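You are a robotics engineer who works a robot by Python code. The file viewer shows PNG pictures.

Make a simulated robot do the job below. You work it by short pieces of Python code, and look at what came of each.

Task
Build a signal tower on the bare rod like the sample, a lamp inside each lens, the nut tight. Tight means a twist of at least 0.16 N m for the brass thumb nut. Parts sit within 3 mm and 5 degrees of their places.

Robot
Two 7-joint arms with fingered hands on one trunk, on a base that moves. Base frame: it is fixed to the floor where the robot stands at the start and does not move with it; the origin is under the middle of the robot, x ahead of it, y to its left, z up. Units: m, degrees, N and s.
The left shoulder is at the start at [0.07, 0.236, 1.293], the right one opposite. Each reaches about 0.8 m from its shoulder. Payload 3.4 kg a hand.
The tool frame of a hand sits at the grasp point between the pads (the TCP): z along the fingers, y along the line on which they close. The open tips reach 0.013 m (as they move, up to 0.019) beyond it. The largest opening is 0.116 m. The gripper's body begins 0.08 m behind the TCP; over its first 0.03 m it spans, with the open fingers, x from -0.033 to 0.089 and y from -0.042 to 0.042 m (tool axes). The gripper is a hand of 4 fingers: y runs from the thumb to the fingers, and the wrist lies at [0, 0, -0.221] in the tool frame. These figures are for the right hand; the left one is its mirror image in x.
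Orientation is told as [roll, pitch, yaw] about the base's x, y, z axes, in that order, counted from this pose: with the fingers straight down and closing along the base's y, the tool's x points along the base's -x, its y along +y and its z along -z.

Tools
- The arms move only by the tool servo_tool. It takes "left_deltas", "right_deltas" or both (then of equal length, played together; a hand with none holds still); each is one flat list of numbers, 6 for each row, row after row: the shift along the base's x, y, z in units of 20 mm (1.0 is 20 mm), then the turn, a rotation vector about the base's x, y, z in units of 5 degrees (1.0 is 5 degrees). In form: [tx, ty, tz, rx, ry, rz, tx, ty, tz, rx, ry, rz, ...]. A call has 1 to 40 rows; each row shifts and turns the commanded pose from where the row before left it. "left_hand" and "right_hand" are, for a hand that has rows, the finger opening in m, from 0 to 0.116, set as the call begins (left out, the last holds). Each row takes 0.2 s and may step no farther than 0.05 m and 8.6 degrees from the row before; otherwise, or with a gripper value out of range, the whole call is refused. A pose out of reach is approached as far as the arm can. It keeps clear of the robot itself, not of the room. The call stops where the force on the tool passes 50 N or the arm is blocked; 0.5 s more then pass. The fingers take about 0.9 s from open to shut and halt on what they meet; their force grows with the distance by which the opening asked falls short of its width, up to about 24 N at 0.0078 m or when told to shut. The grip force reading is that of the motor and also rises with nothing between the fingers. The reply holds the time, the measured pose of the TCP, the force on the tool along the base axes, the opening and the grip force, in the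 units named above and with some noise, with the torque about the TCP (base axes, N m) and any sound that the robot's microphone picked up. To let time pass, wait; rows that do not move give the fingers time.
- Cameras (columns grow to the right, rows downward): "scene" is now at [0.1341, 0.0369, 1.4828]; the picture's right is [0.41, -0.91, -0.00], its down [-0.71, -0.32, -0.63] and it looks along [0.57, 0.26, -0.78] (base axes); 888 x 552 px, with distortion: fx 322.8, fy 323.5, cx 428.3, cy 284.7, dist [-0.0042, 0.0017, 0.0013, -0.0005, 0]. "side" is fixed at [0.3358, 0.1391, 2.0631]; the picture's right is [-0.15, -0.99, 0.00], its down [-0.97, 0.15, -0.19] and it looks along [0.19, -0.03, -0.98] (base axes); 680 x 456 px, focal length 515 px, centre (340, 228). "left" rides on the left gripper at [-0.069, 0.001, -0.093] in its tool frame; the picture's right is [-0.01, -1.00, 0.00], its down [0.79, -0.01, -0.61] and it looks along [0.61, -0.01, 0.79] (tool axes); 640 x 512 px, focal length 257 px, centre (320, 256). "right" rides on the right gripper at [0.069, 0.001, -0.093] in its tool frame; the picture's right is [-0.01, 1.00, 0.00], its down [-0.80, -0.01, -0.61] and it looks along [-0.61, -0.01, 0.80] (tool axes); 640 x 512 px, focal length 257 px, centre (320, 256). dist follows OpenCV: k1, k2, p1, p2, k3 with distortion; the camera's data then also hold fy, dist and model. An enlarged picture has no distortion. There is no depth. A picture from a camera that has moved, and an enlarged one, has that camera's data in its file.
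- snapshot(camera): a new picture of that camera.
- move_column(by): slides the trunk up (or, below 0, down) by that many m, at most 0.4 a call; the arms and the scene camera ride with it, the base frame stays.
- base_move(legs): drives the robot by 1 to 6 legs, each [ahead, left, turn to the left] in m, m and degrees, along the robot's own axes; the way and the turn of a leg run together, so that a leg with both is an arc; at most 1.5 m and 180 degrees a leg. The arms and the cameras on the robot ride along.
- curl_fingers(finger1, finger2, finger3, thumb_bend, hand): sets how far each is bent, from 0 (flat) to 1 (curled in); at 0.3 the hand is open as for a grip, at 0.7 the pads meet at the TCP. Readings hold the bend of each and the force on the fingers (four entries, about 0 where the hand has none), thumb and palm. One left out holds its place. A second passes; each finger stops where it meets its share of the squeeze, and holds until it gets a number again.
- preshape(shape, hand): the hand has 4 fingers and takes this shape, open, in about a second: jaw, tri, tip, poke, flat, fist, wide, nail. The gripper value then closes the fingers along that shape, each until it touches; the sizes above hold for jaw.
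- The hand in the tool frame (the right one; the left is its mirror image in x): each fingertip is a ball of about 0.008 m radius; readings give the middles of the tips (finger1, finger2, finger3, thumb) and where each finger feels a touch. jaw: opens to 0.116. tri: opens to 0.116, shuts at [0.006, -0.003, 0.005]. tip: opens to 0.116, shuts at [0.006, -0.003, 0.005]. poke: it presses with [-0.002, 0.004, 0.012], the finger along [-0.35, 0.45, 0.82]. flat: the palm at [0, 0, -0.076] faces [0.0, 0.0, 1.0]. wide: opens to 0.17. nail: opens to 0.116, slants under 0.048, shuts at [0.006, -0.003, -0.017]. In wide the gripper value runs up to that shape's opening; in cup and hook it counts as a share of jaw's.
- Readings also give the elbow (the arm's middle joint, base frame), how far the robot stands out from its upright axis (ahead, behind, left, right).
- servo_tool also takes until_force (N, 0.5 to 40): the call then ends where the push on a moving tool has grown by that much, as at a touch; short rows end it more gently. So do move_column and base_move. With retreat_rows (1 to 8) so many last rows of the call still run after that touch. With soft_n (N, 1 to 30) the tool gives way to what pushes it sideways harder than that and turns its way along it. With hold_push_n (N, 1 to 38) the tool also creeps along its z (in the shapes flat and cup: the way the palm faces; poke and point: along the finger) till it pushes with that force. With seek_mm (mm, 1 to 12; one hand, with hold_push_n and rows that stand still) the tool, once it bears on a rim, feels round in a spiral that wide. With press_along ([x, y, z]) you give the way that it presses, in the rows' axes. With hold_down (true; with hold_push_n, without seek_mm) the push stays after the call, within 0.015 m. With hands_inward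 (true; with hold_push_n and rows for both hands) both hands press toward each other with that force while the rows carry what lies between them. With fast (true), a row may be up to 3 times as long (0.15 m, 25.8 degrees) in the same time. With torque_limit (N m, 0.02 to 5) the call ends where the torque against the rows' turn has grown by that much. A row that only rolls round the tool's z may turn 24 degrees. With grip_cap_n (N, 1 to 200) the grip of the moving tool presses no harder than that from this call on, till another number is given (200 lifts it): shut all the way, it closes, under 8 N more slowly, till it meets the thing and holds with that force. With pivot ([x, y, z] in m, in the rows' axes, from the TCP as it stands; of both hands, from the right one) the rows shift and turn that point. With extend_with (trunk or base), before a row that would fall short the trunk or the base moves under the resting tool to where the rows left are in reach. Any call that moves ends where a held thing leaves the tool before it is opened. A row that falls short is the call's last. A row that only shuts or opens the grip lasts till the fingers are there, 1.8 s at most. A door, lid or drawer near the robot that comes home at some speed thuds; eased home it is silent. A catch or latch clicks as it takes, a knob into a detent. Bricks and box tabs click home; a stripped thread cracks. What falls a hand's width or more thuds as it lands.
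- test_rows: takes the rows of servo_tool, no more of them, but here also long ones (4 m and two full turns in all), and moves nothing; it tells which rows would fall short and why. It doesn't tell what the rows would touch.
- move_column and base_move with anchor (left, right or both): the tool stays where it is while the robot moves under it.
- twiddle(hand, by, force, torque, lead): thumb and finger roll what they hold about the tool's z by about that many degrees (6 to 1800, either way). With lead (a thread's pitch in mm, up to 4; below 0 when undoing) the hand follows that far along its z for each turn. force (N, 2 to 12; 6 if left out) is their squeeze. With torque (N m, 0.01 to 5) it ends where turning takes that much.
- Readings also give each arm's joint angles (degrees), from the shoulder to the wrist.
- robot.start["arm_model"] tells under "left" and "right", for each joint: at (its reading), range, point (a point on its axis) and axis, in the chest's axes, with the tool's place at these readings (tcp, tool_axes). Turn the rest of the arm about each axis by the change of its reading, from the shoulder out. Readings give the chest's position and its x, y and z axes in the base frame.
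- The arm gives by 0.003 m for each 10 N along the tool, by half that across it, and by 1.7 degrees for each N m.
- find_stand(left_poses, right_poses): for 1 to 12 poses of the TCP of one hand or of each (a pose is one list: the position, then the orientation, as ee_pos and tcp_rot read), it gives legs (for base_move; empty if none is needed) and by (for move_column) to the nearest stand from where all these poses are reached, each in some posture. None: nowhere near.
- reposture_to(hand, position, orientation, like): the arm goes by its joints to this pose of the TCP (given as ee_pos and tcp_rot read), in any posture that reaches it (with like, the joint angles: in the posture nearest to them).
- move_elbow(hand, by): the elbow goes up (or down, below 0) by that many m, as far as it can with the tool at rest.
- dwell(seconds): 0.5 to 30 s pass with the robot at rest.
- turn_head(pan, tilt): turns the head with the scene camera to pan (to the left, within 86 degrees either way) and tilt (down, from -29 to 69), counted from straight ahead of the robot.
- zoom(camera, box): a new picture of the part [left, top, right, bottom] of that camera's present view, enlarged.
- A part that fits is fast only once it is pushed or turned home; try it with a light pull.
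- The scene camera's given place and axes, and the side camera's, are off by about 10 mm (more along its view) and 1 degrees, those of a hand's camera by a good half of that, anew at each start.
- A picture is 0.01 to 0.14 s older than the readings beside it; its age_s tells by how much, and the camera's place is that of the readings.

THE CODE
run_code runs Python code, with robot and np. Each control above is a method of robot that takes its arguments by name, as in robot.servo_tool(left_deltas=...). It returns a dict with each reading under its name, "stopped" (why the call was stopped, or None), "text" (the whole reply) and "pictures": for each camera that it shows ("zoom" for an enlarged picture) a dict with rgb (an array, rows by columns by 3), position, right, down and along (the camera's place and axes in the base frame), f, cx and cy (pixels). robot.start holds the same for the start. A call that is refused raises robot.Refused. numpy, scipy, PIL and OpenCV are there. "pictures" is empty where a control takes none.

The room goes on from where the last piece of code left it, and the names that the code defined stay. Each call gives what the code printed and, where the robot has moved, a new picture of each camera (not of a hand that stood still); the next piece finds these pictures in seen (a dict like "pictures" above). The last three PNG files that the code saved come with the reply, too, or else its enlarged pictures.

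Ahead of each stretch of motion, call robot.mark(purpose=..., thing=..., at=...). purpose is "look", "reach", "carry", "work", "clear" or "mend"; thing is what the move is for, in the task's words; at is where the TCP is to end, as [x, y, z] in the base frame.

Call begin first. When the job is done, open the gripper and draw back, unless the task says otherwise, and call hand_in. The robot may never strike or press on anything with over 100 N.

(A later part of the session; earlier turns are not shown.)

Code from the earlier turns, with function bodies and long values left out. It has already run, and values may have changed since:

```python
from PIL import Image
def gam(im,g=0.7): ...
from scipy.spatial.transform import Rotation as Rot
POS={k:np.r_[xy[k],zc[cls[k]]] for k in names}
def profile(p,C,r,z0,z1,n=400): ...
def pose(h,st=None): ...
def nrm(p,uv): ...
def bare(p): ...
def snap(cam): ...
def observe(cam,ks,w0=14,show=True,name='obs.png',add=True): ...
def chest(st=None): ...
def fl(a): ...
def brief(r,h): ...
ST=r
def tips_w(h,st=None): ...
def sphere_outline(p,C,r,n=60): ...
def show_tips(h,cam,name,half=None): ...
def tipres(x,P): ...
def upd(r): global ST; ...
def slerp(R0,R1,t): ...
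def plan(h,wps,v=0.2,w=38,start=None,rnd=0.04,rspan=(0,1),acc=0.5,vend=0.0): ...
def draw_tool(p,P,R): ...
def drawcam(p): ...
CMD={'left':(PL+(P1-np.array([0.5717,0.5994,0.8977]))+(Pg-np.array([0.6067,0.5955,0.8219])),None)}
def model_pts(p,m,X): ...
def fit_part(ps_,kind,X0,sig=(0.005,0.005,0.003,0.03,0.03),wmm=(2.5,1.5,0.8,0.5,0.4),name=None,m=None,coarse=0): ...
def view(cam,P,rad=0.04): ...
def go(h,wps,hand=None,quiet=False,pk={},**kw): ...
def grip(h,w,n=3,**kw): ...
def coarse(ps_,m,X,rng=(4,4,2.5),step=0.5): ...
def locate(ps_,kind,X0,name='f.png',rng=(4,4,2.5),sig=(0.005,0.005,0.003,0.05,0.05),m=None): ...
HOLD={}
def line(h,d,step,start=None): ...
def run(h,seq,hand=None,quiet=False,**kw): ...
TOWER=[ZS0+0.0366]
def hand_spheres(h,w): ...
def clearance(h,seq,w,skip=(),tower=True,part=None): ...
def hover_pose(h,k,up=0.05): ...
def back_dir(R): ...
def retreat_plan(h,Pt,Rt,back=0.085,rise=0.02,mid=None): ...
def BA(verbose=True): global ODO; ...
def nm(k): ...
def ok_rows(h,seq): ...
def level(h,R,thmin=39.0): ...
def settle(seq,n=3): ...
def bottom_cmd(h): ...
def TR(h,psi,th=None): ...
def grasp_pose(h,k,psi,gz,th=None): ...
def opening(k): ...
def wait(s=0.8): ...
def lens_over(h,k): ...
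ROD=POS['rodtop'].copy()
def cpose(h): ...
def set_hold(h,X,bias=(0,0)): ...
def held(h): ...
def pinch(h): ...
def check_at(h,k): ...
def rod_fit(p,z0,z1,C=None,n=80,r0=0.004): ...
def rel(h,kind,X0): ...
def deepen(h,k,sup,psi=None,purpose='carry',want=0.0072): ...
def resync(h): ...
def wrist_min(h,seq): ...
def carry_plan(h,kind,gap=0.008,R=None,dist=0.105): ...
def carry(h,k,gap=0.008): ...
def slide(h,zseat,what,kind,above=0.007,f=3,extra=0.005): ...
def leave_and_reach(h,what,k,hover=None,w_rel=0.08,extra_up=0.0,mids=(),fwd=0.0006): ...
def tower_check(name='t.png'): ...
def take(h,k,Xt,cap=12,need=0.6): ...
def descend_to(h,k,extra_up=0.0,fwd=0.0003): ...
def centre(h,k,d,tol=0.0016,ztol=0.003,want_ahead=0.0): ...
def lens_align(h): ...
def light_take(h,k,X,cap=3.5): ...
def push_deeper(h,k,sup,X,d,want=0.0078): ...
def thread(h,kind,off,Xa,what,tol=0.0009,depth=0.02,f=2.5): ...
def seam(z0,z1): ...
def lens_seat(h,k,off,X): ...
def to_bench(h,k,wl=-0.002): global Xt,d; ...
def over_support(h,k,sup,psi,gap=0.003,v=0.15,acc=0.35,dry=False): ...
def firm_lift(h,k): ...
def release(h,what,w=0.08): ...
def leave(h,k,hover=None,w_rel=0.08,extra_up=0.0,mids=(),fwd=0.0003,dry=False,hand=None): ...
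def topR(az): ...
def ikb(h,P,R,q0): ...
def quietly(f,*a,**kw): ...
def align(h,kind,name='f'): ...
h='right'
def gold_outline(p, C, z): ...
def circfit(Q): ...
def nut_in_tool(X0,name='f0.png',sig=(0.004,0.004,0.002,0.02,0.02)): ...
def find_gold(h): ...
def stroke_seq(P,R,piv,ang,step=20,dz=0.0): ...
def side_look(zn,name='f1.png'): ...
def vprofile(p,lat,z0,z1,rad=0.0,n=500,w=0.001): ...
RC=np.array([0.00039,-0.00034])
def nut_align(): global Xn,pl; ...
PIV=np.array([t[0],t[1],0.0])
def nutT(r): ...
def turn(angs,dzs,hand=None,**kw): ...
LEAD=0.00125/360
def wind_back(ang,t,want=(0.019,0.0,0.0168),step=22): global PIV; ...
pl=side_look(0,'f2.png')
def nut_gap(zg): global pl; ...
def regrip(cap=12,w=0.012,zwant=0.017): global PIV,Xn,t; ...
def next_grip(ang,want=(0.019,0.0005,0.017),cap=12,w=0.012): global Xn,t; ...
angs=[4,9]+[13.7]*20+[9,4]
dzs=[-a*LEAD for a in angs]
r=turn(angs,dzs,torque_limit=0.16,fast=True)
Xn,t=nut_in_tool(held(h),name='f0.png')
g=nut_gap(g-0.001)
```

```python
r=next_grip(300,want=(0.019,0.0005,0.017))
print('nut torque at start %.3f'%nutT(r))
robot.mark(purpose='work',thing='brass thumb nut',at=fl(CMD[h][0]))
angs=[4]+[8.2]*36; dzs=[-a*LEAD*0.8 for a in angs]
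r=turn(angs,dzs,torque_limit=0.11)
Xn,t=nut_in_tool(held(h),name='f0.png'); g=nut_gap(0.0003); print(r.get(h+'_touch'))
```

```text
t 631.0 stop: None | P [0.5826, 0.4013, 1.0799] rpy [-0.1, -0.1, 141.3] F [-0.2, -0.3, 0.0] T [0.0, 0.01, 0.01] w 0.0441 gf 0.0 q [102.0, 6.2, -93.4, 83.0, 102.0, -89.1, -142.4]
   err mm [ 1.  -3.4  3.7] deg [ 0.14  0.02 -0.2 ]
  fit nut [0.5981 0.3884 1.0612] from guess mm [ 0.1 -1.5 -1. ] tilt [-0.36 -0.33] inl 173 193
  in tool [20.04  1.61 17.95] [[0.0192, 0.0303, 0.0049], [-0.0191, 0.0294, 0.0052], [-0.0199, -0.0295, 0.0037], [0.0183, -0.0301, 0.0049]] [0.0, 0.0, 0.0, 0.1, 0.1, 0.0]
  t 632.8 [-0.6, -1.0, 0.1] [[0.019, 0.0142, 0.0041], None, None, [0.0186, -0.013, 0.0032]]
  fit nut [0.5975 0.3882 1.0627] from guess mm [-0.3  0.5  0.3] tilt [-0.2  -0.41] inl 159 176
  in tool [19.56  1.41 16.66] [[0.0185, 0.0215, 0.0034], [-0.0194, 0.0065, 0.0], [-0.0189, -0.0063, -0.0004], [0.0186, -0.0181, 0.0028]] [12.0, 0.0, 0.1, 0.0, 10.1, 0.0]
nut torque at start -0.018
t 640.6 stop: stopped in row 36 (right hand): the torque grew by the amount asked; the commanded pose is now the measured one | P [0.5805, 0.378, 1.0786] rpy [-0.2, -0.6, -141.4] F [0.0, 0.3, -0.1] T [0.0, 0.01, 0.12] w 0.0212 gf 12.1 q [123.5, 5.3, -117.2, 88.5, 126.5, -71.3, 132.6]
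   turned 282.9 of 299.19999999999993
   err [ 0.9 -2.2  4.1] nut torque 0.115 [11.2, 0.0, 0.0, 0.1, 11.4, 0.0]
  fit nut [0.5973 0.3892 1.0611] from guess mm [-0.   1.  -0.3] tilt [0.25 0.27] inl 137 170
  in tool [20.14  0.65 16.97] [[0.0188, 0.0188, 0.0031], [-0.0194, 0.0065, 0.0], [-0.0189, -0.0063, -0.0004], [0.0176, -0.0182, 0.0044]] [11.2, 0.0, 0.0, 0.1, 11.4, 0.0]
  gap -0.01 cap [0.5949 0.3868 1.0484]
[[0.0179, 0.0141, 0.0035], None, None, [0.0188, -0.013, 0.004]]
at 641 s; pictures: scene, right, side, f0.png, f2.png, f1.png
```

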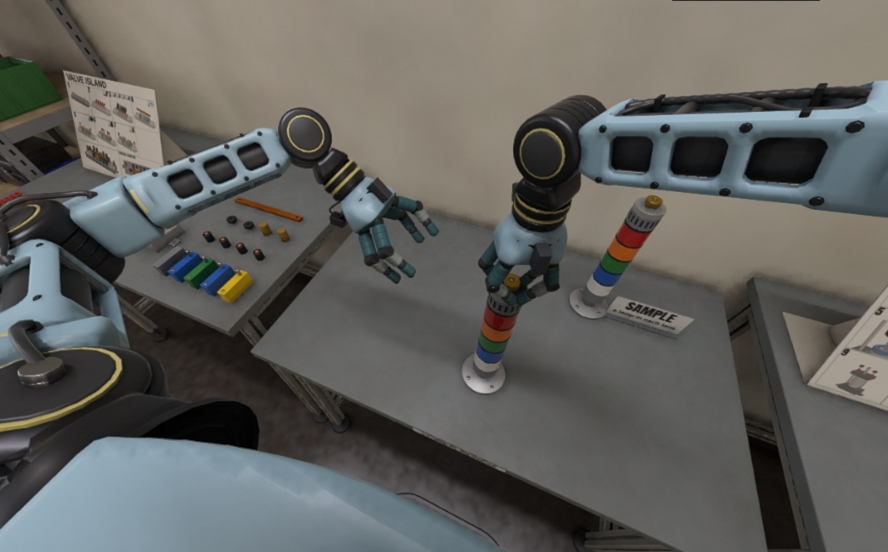

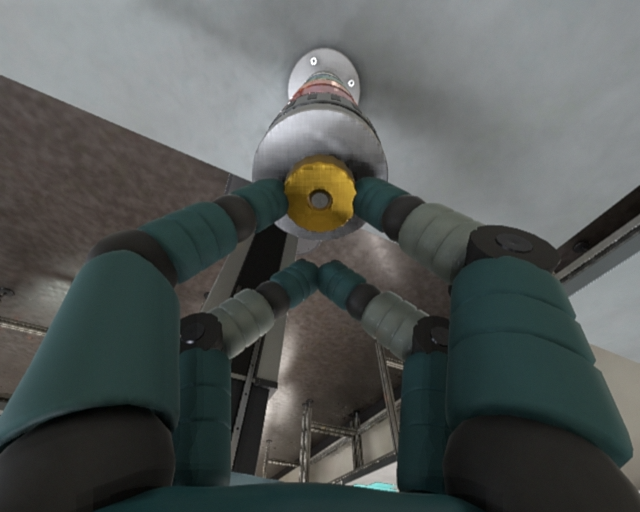

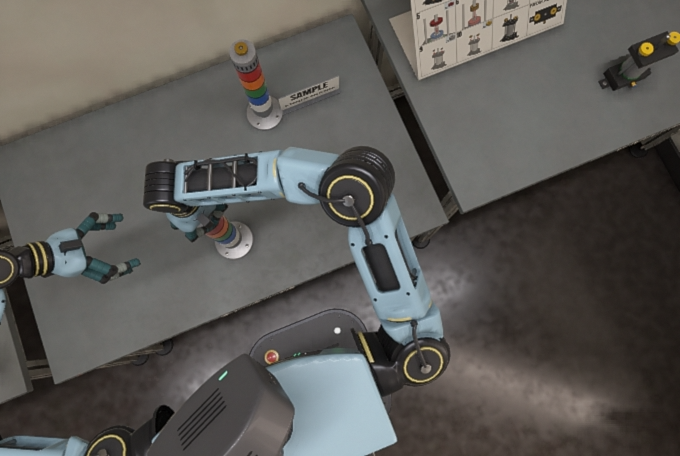

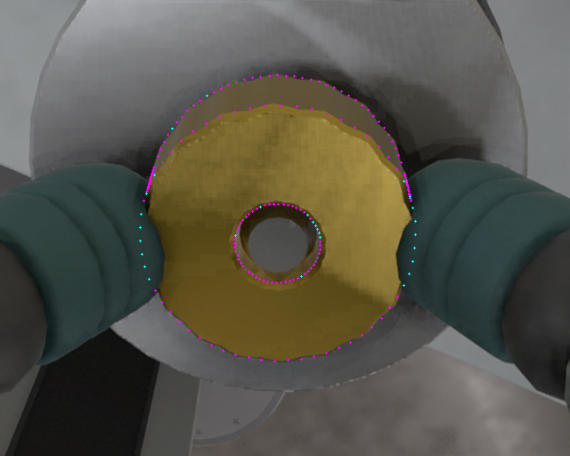

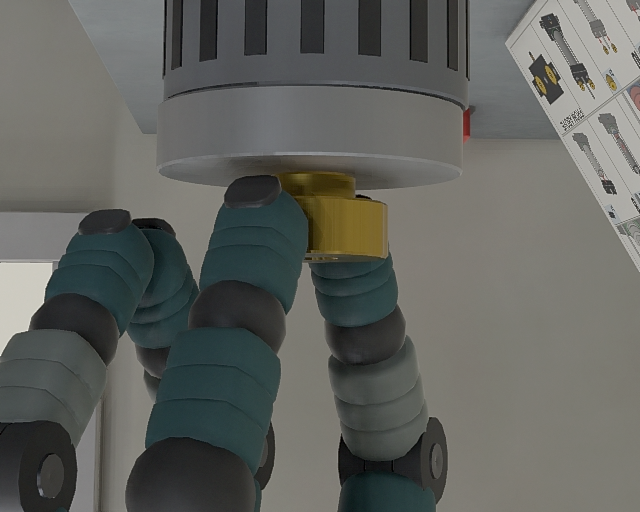

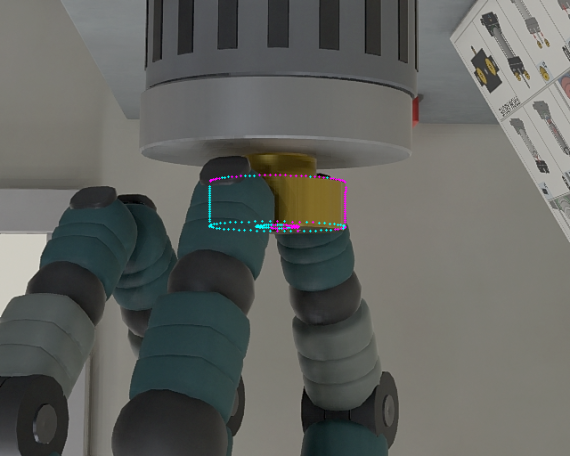

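```python
PIV=np.r_[t[:2],0]
def torque_now(n=2):
    v=[nutT(ST)]
    for i in range(n):
        r=wait(0.5); a=CMD[h][1]@PIV; v.append(r[h+'_wrist_torque'][2]-np.cross(a,np.array(r[h+'_mean force']))[2])
    print('  torque',np.round(v,3),'mean %.3f'%np.mean(v),'F',ST[h+'_mean force'],ST[h+'_finger forces'],ST.get(h+'_touch')); return np.mean(v)
def nut_lobes(name=None):
    P,R=cpose(h); X,tt=quietly(nut_in_tool,P+R@t); p=view(h,X[:3]+[0,0,0.012],0.02)
    Q=gold_outline(p,X,X[2]+0.0145)-X[:2]; a=np.arctan2(Q[:,1],Q[:,0]); rr=np.hypot(*Q.T); ax=np.arctan2(-R[1,0],-R[0,0])
    sel=np.abs((a-ax+np.pi)%(2*np.pi)-np.pi)<np.radians(62); out=[]
    for m in(16,18,20,24):
        A=np.c_[np.ones(sel.sum()),np.cos(a[sel]),np.sin(a[sel]),np.cos(m*a[sel]),np.sin(m*a[sel])]; c=np.linalg.lstsq(A,rr[sel],rcond=None)[0]
        out.append((m,round(float(np.hypot(*c[3:])*1000),3),round(float(np.degrees(np.arctan2(c[4],c[3]))/m),2)))
    print('  lobes',out,'hand az %.1f'%np.degrees(np.arctan2(R[1,0],R[0,0])))
nut_lobes()
robot.mark(purpose='work',thing='brass thumb nut',at=fl(CMD[h][0]))
r=turn([0,0,0,2,3,3],[0]*6,hand=0.0,grip_cap_n=20,torque_limit=0.15)
T=torque_now(); nut_lobes()
```

```text
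lobes [(16, 0.055, -3.15), (18, 0.158, 1.12), (20, 0.071, 5.06), (24, 0.012, 6.38)] hand az 38.7
t 642.5 stop: None | P [0.5794, 0.3796, 1.0783] rpy [-0.1, -0.5, -148.8] F [-1.4, -0.6, 0.2] T [-0.01, 0.02, 0.22] w 0.0204 gf 19.8 q [124.1, 4.5, -117.9, 88.3, 127.3, -70.8, 139.8]
   err [ 1.3 -3.   3.8] nut torque 0.217 [21.2, 0.1, 0.0, 0.1, 20.3, 0.0]
  torque [0.217 0.254 0.248] mean 0.240 F [-0.29, -1.19, -0.28] [21.3, 0.0, 0.1, 0.0, 20.3, 0.1] [[0.018, 0.014, 0.0038], None, None, [0.0187, -0.0128, 0.0034]]
  lobes [(16, 0.045, -6.7), (18, 0.168, -2.92), (20, 0.085, 0.61), (24, 0.005, 3.5)] hand az 31.4
at 644 s; pictures: scene, right, side, f0.png
```

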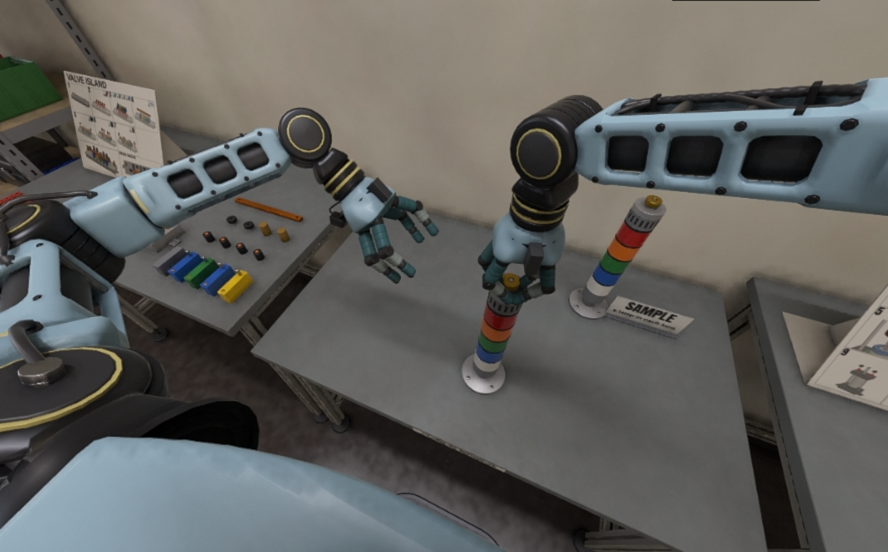

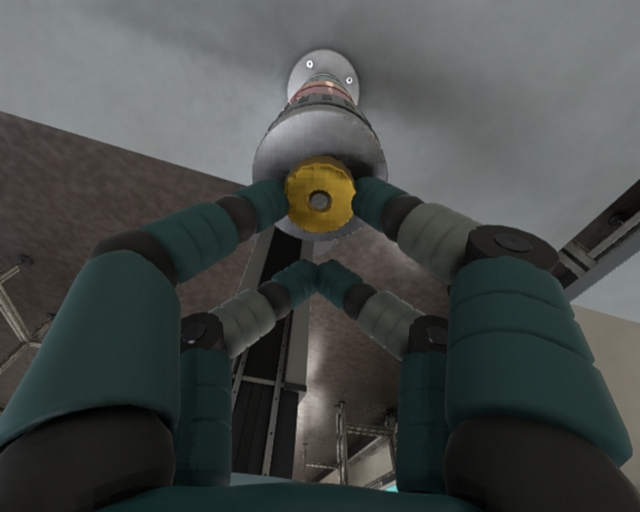

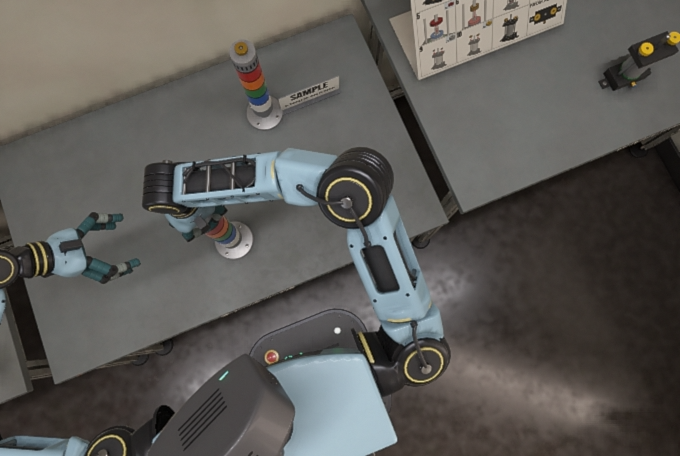

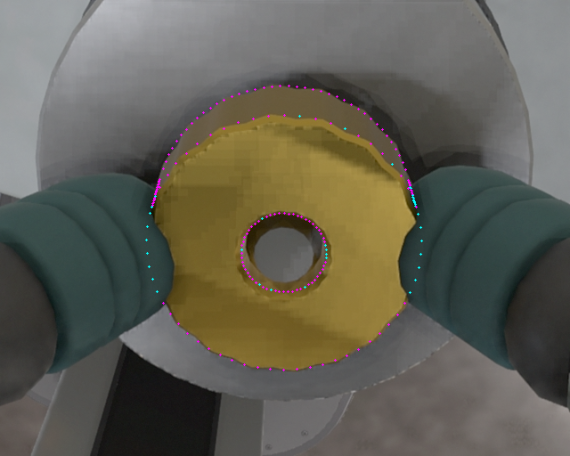

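```python
robot.mark(purpose='clear',thing='brass thumb nut',at=fl(CMD[h][0]))
r=grip(h,0.05,n=2,quiet=True,grip_cap_n=200)
print([l for l in r['text'].split('\n') if 'sound' in l.lower()])
T0=torque_now(1); nut_lobes(); g=nut_gap(0.0)
```

```text
tips [[0.0193, 0.0332, 0.0039], [-0.0191, 0.0335, 0.0043], [-0.0189, -0.0334, 0.0053], [0.0198, -0.033, 0.0036]] [0.0, 0.0, 0.1, 0.0, 0.0, 0.0]
[]
  torque [-0.019  0.002] mean -0.009 F [0.05, -0.08, -0.08] [0.0, 0.0, 0.0, 0.0, 0.0, 0.0] None
  lobes [(16, 0.055, -7.56), (18, 0.165, -3.16), (20, 0.088, 0.34), (24, 0.007, -4.77)] hand az 30.8
  gap -0.08 cap [0.5948 0.3869 1.0484]
at 646 s; pictures: scene, right, side, f0.png, f2.png, f1.png
```

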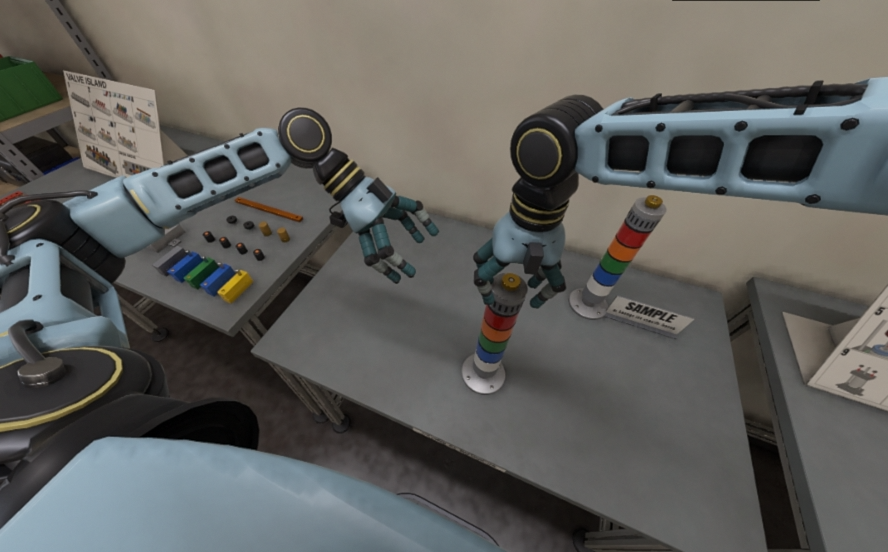

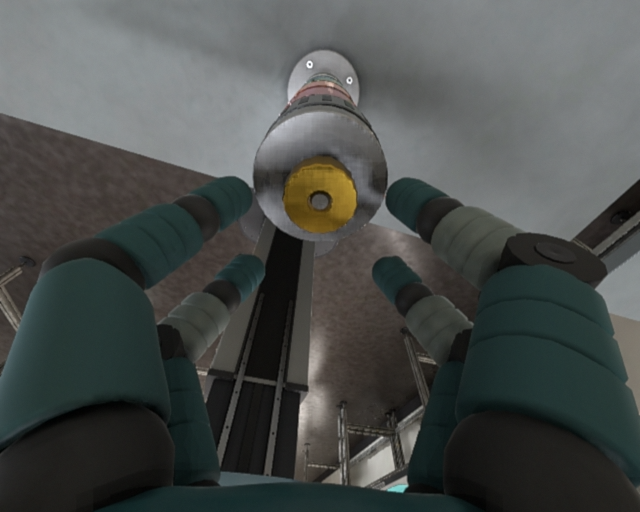

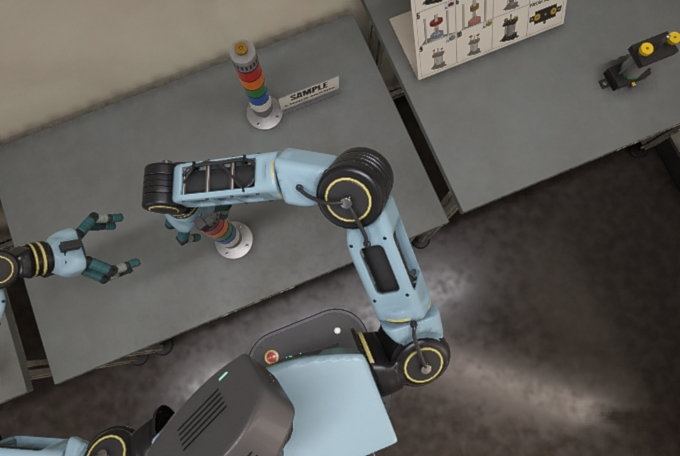

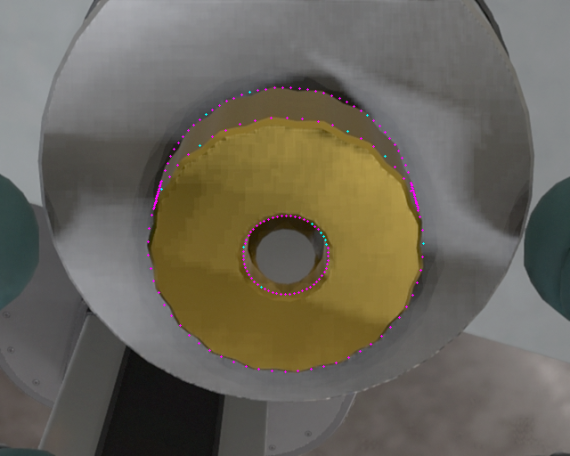

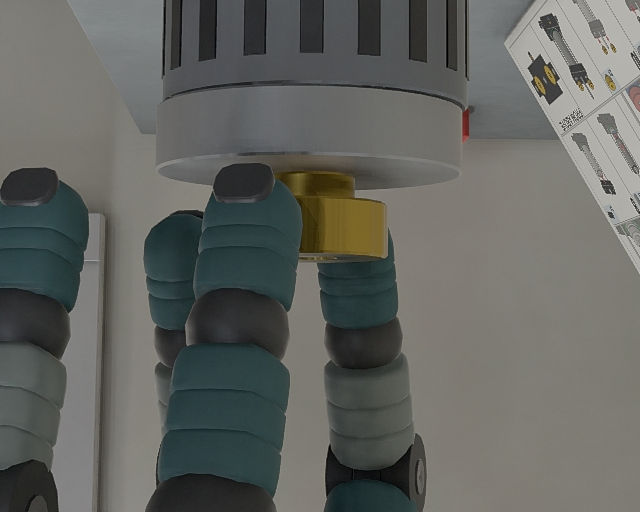

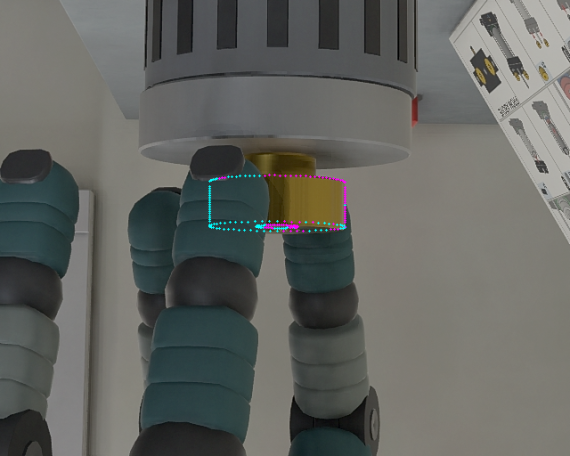

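```python
P,R=pose(h); CMD[h]=(P,CMD[h][1]); TOWER[0]=1.0609; 
Re=Rot.from_rotvec([0,0,np.radians(70)]).as_matrix()@CMD[h][1]; Pe=np.array([0.63,0.15,1.09])
seq=plan(h,[(P+[0,0,0.045],None),(P+[0.01,-0.09,0.045],None),(Pe,Re)],start=CMD[h],v=0.14,acc=0.3,rspan=(0.18,1),rnd=0.025)
print(wrist_min(h,seq)); c=clearance(h,seq[2:],0.05)
if c>0.002 and ok_rows(h,seq):
    robot.mark(purpose='clear',thing='brass thumb nut',at=fl(Pe)); r=run(h,seq); wait(0.5)
    a=view('left',np.r_[ROD[:2],0.93],0.2); Image.fromarray(gam(a['rgb'])[::-1,::-1]).resize((960,768),Image.LANCZOS).save('f0.png')
    b=view('scene',np.array([0.76,0.325,0.93]),0.3); Image.fromarray(gam(b['rgb'])).save('f1.png')
    c_=view('left',ROD-[0,0,0.025],0.05); Image.fromarray(gam(c_['rgb'])[::-1,::-1]).save('f2.png')
```

```text
0.37023007256749235
  clear [('tower', 26), ('rod', 26), ('sample', 235), ('foot', 338)]
  test: every row is in reach
t 648.6 stop: None | P [0.6316, 0.1479, 1.0906] rpy [-0.6, -0.2, -79.1] F [-0.5, 0.6, -0.3] T [-0.01, 0.03, 0.03] w 0.0507 gf 0.0 q [126.0, 50.6, -119.2, 111.7, 110.8, -82.7, 55.5]
   err mm [ 1.6 -2.1  0.6] deg [-0.31  0.55  0.3 ]
at 649 s; pictures: scene, right, side, f0.png, f1.png, f2.png
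```

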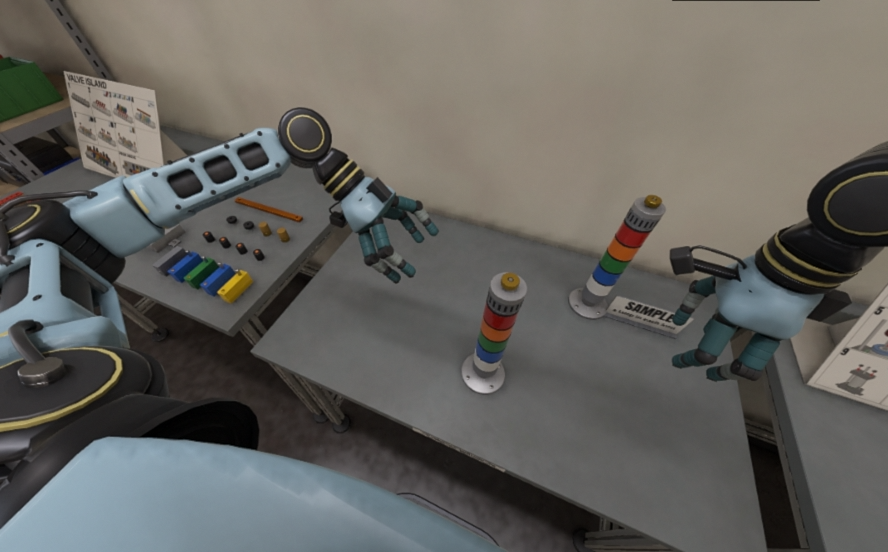

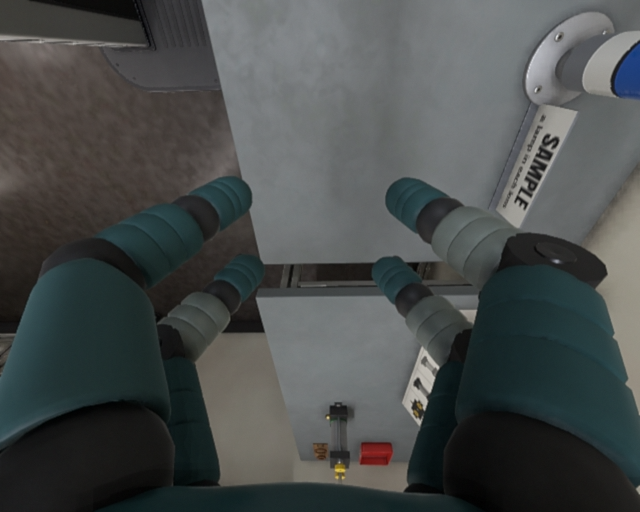

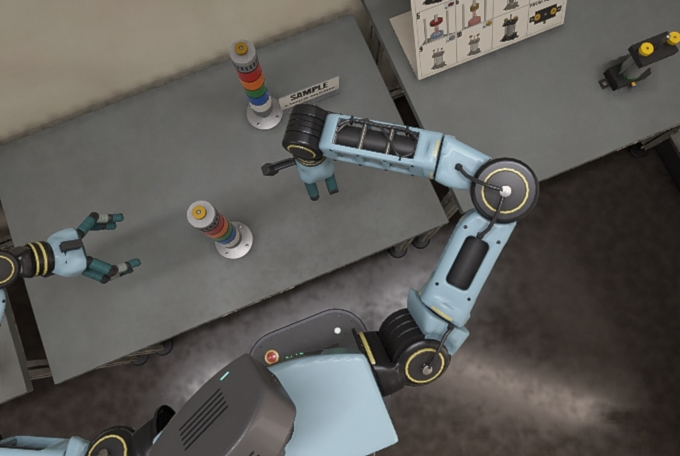

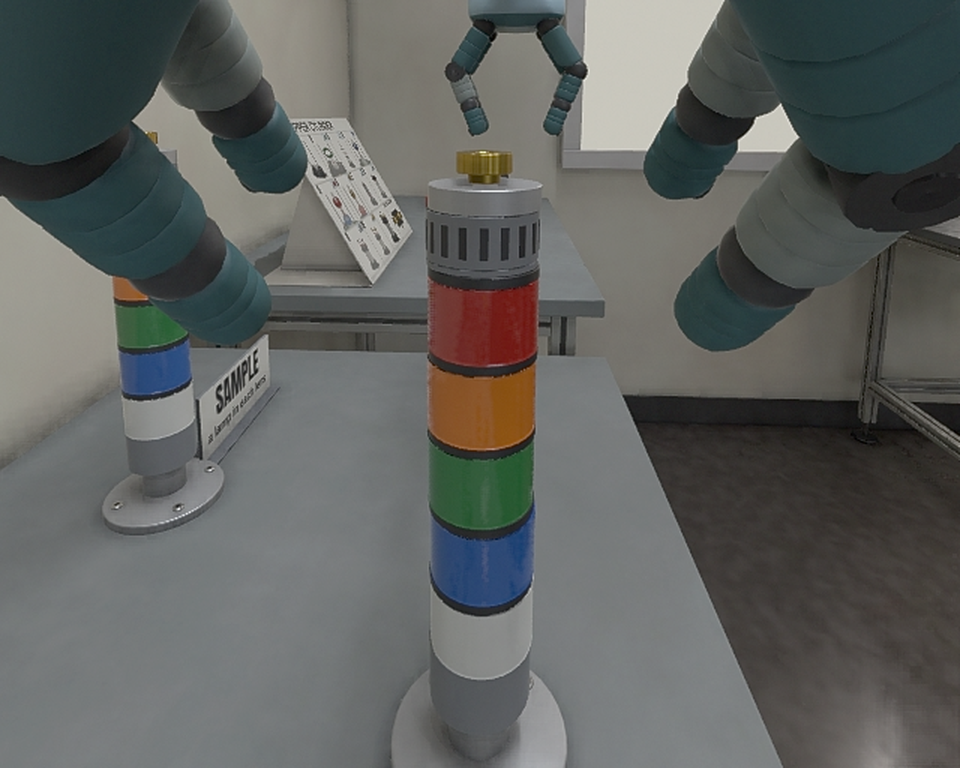

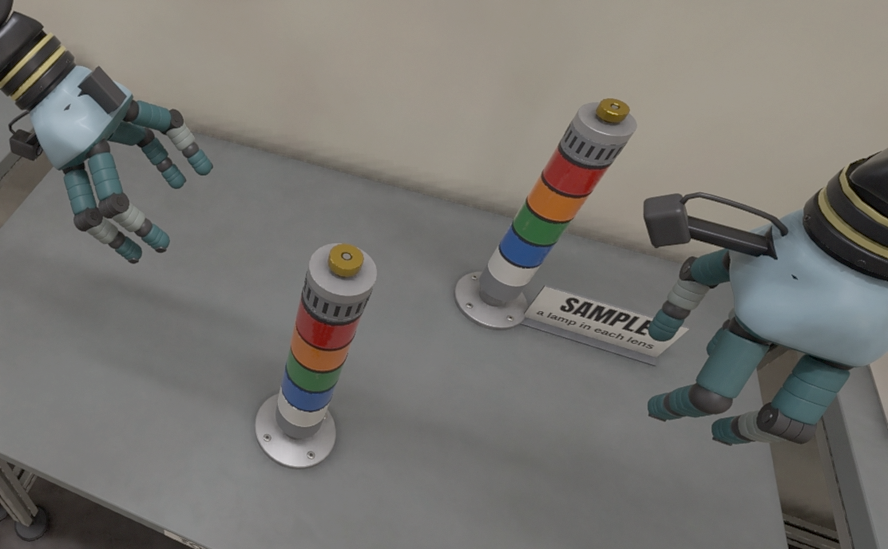

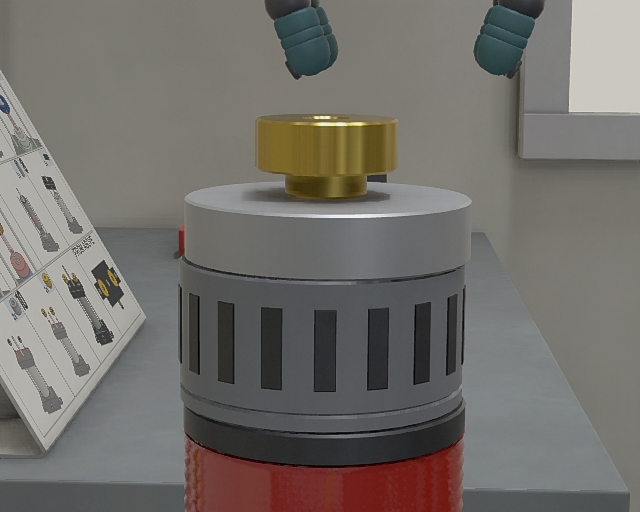

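```python
S=np.r_[POS['samptop'][:2],0]
for nme,C in(('built',ROD),('sample',S)):
    p=view('scene',np.r_[C[:2],0.93],0.17)
    print(nme,[(float(z),float(g)) for z,g in profile(p,C,0.0278,0.77,1.065,1500) if g>5])
a=view('scene',np.r_[ROD[:2],1.055],0.05); b=view('scene',np.r_[S[:2],1.055],0.05)
Image.fromarray(np.vstack([gam(a['rgb']),gam(b['rgb'])])).save('f0.png')
a=view('side',np.r_[ROD[:2],1.07],0.05); b=view('side',np.r_[S[:2],1.07],0.05)
Image.fromarray(np.vstack([gam(a['rgb']),gam(b['rgb'])])).save('f1.png')
```

```text
built [(810.3, 11.7), (848.1, 15.5), (852.3, 6.7), (890.0, 7.0), (896.0, 5.1), (932.2, 6.5), (937.7, 13.8), (973.7, 13.0), (978.4, 9.9), (1015.0, 8.8), (1022.5, 8.7), (1024.1, 5.2), (1029.6, 5.1), (1048.7, 8.5), (1059.7, 21.9)]
sample [(812.5, 22.1), (848.9, 30.7), (854.2, 13.1), (890.4, 11.6), (896.0, 11.4), (932.4, 9.6), (938.1, 25.6), (974.3, 22.4), (979.8, 17.8), (1016.0, 14.9), (1021.7, 13.7), (1024.9, 5.3), (1026.0, 5.9), (1030.0, 9.9), (1045.1, 9.7), (1049.5, 7.4), (1061.3, 44.4), (1062.6, 34.3)]
at 649 s; pictures: f0.png, f1.png
```

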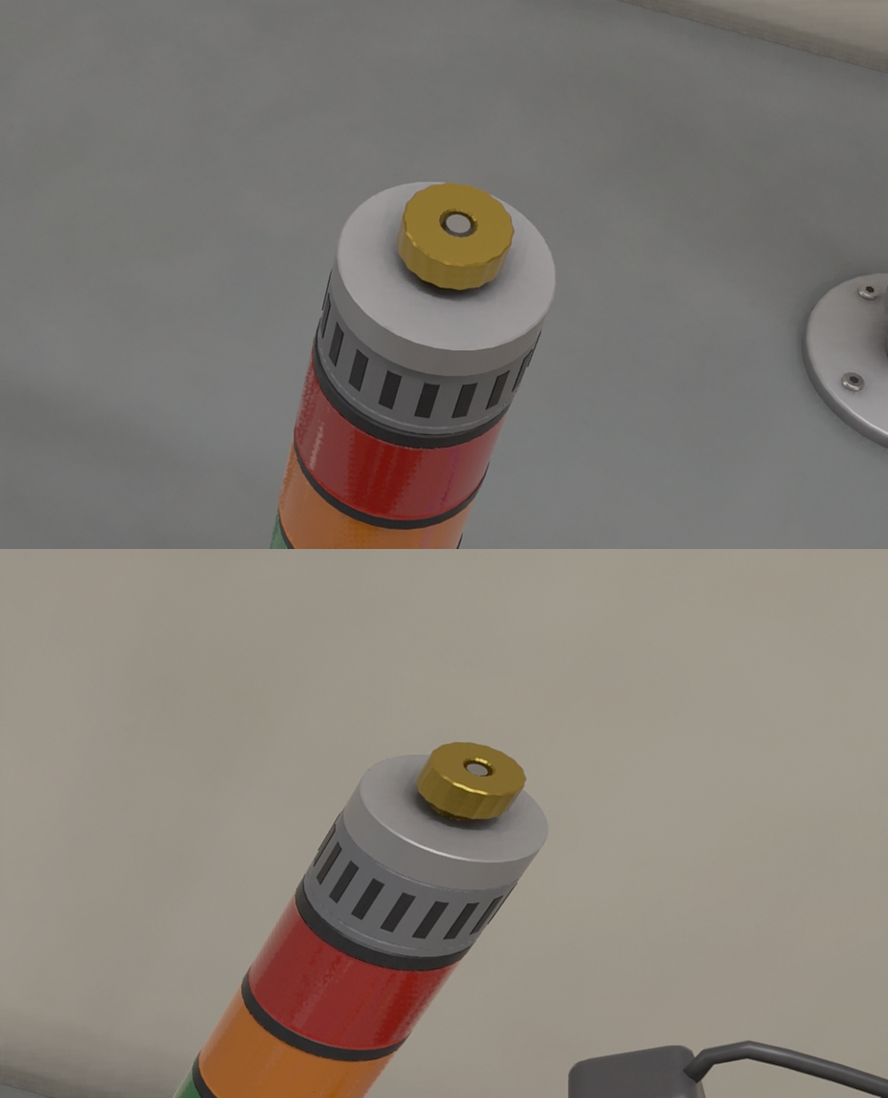

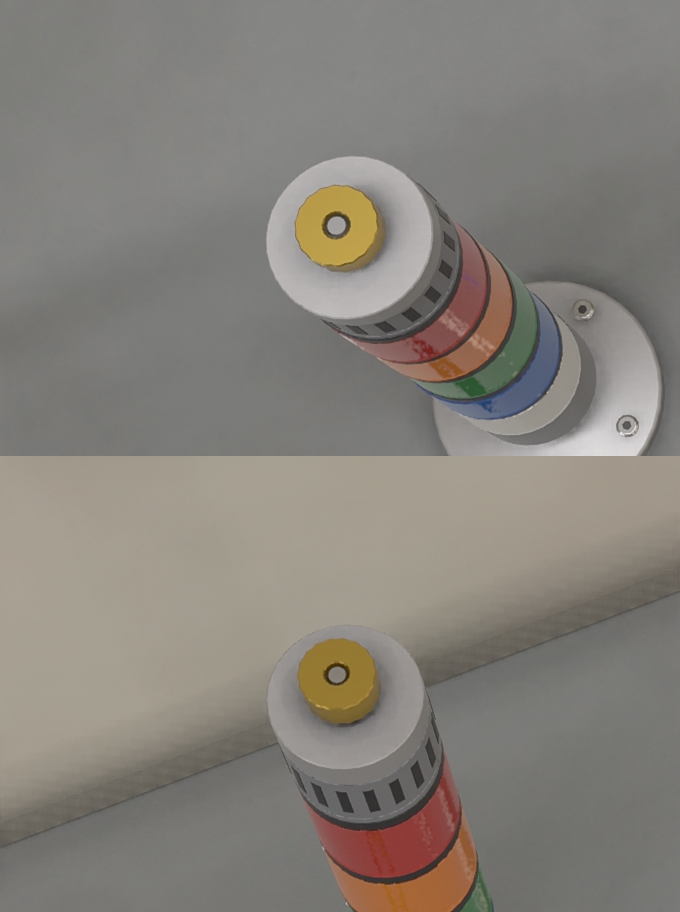

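Request:
hand_in()

```text
Handed in.
```

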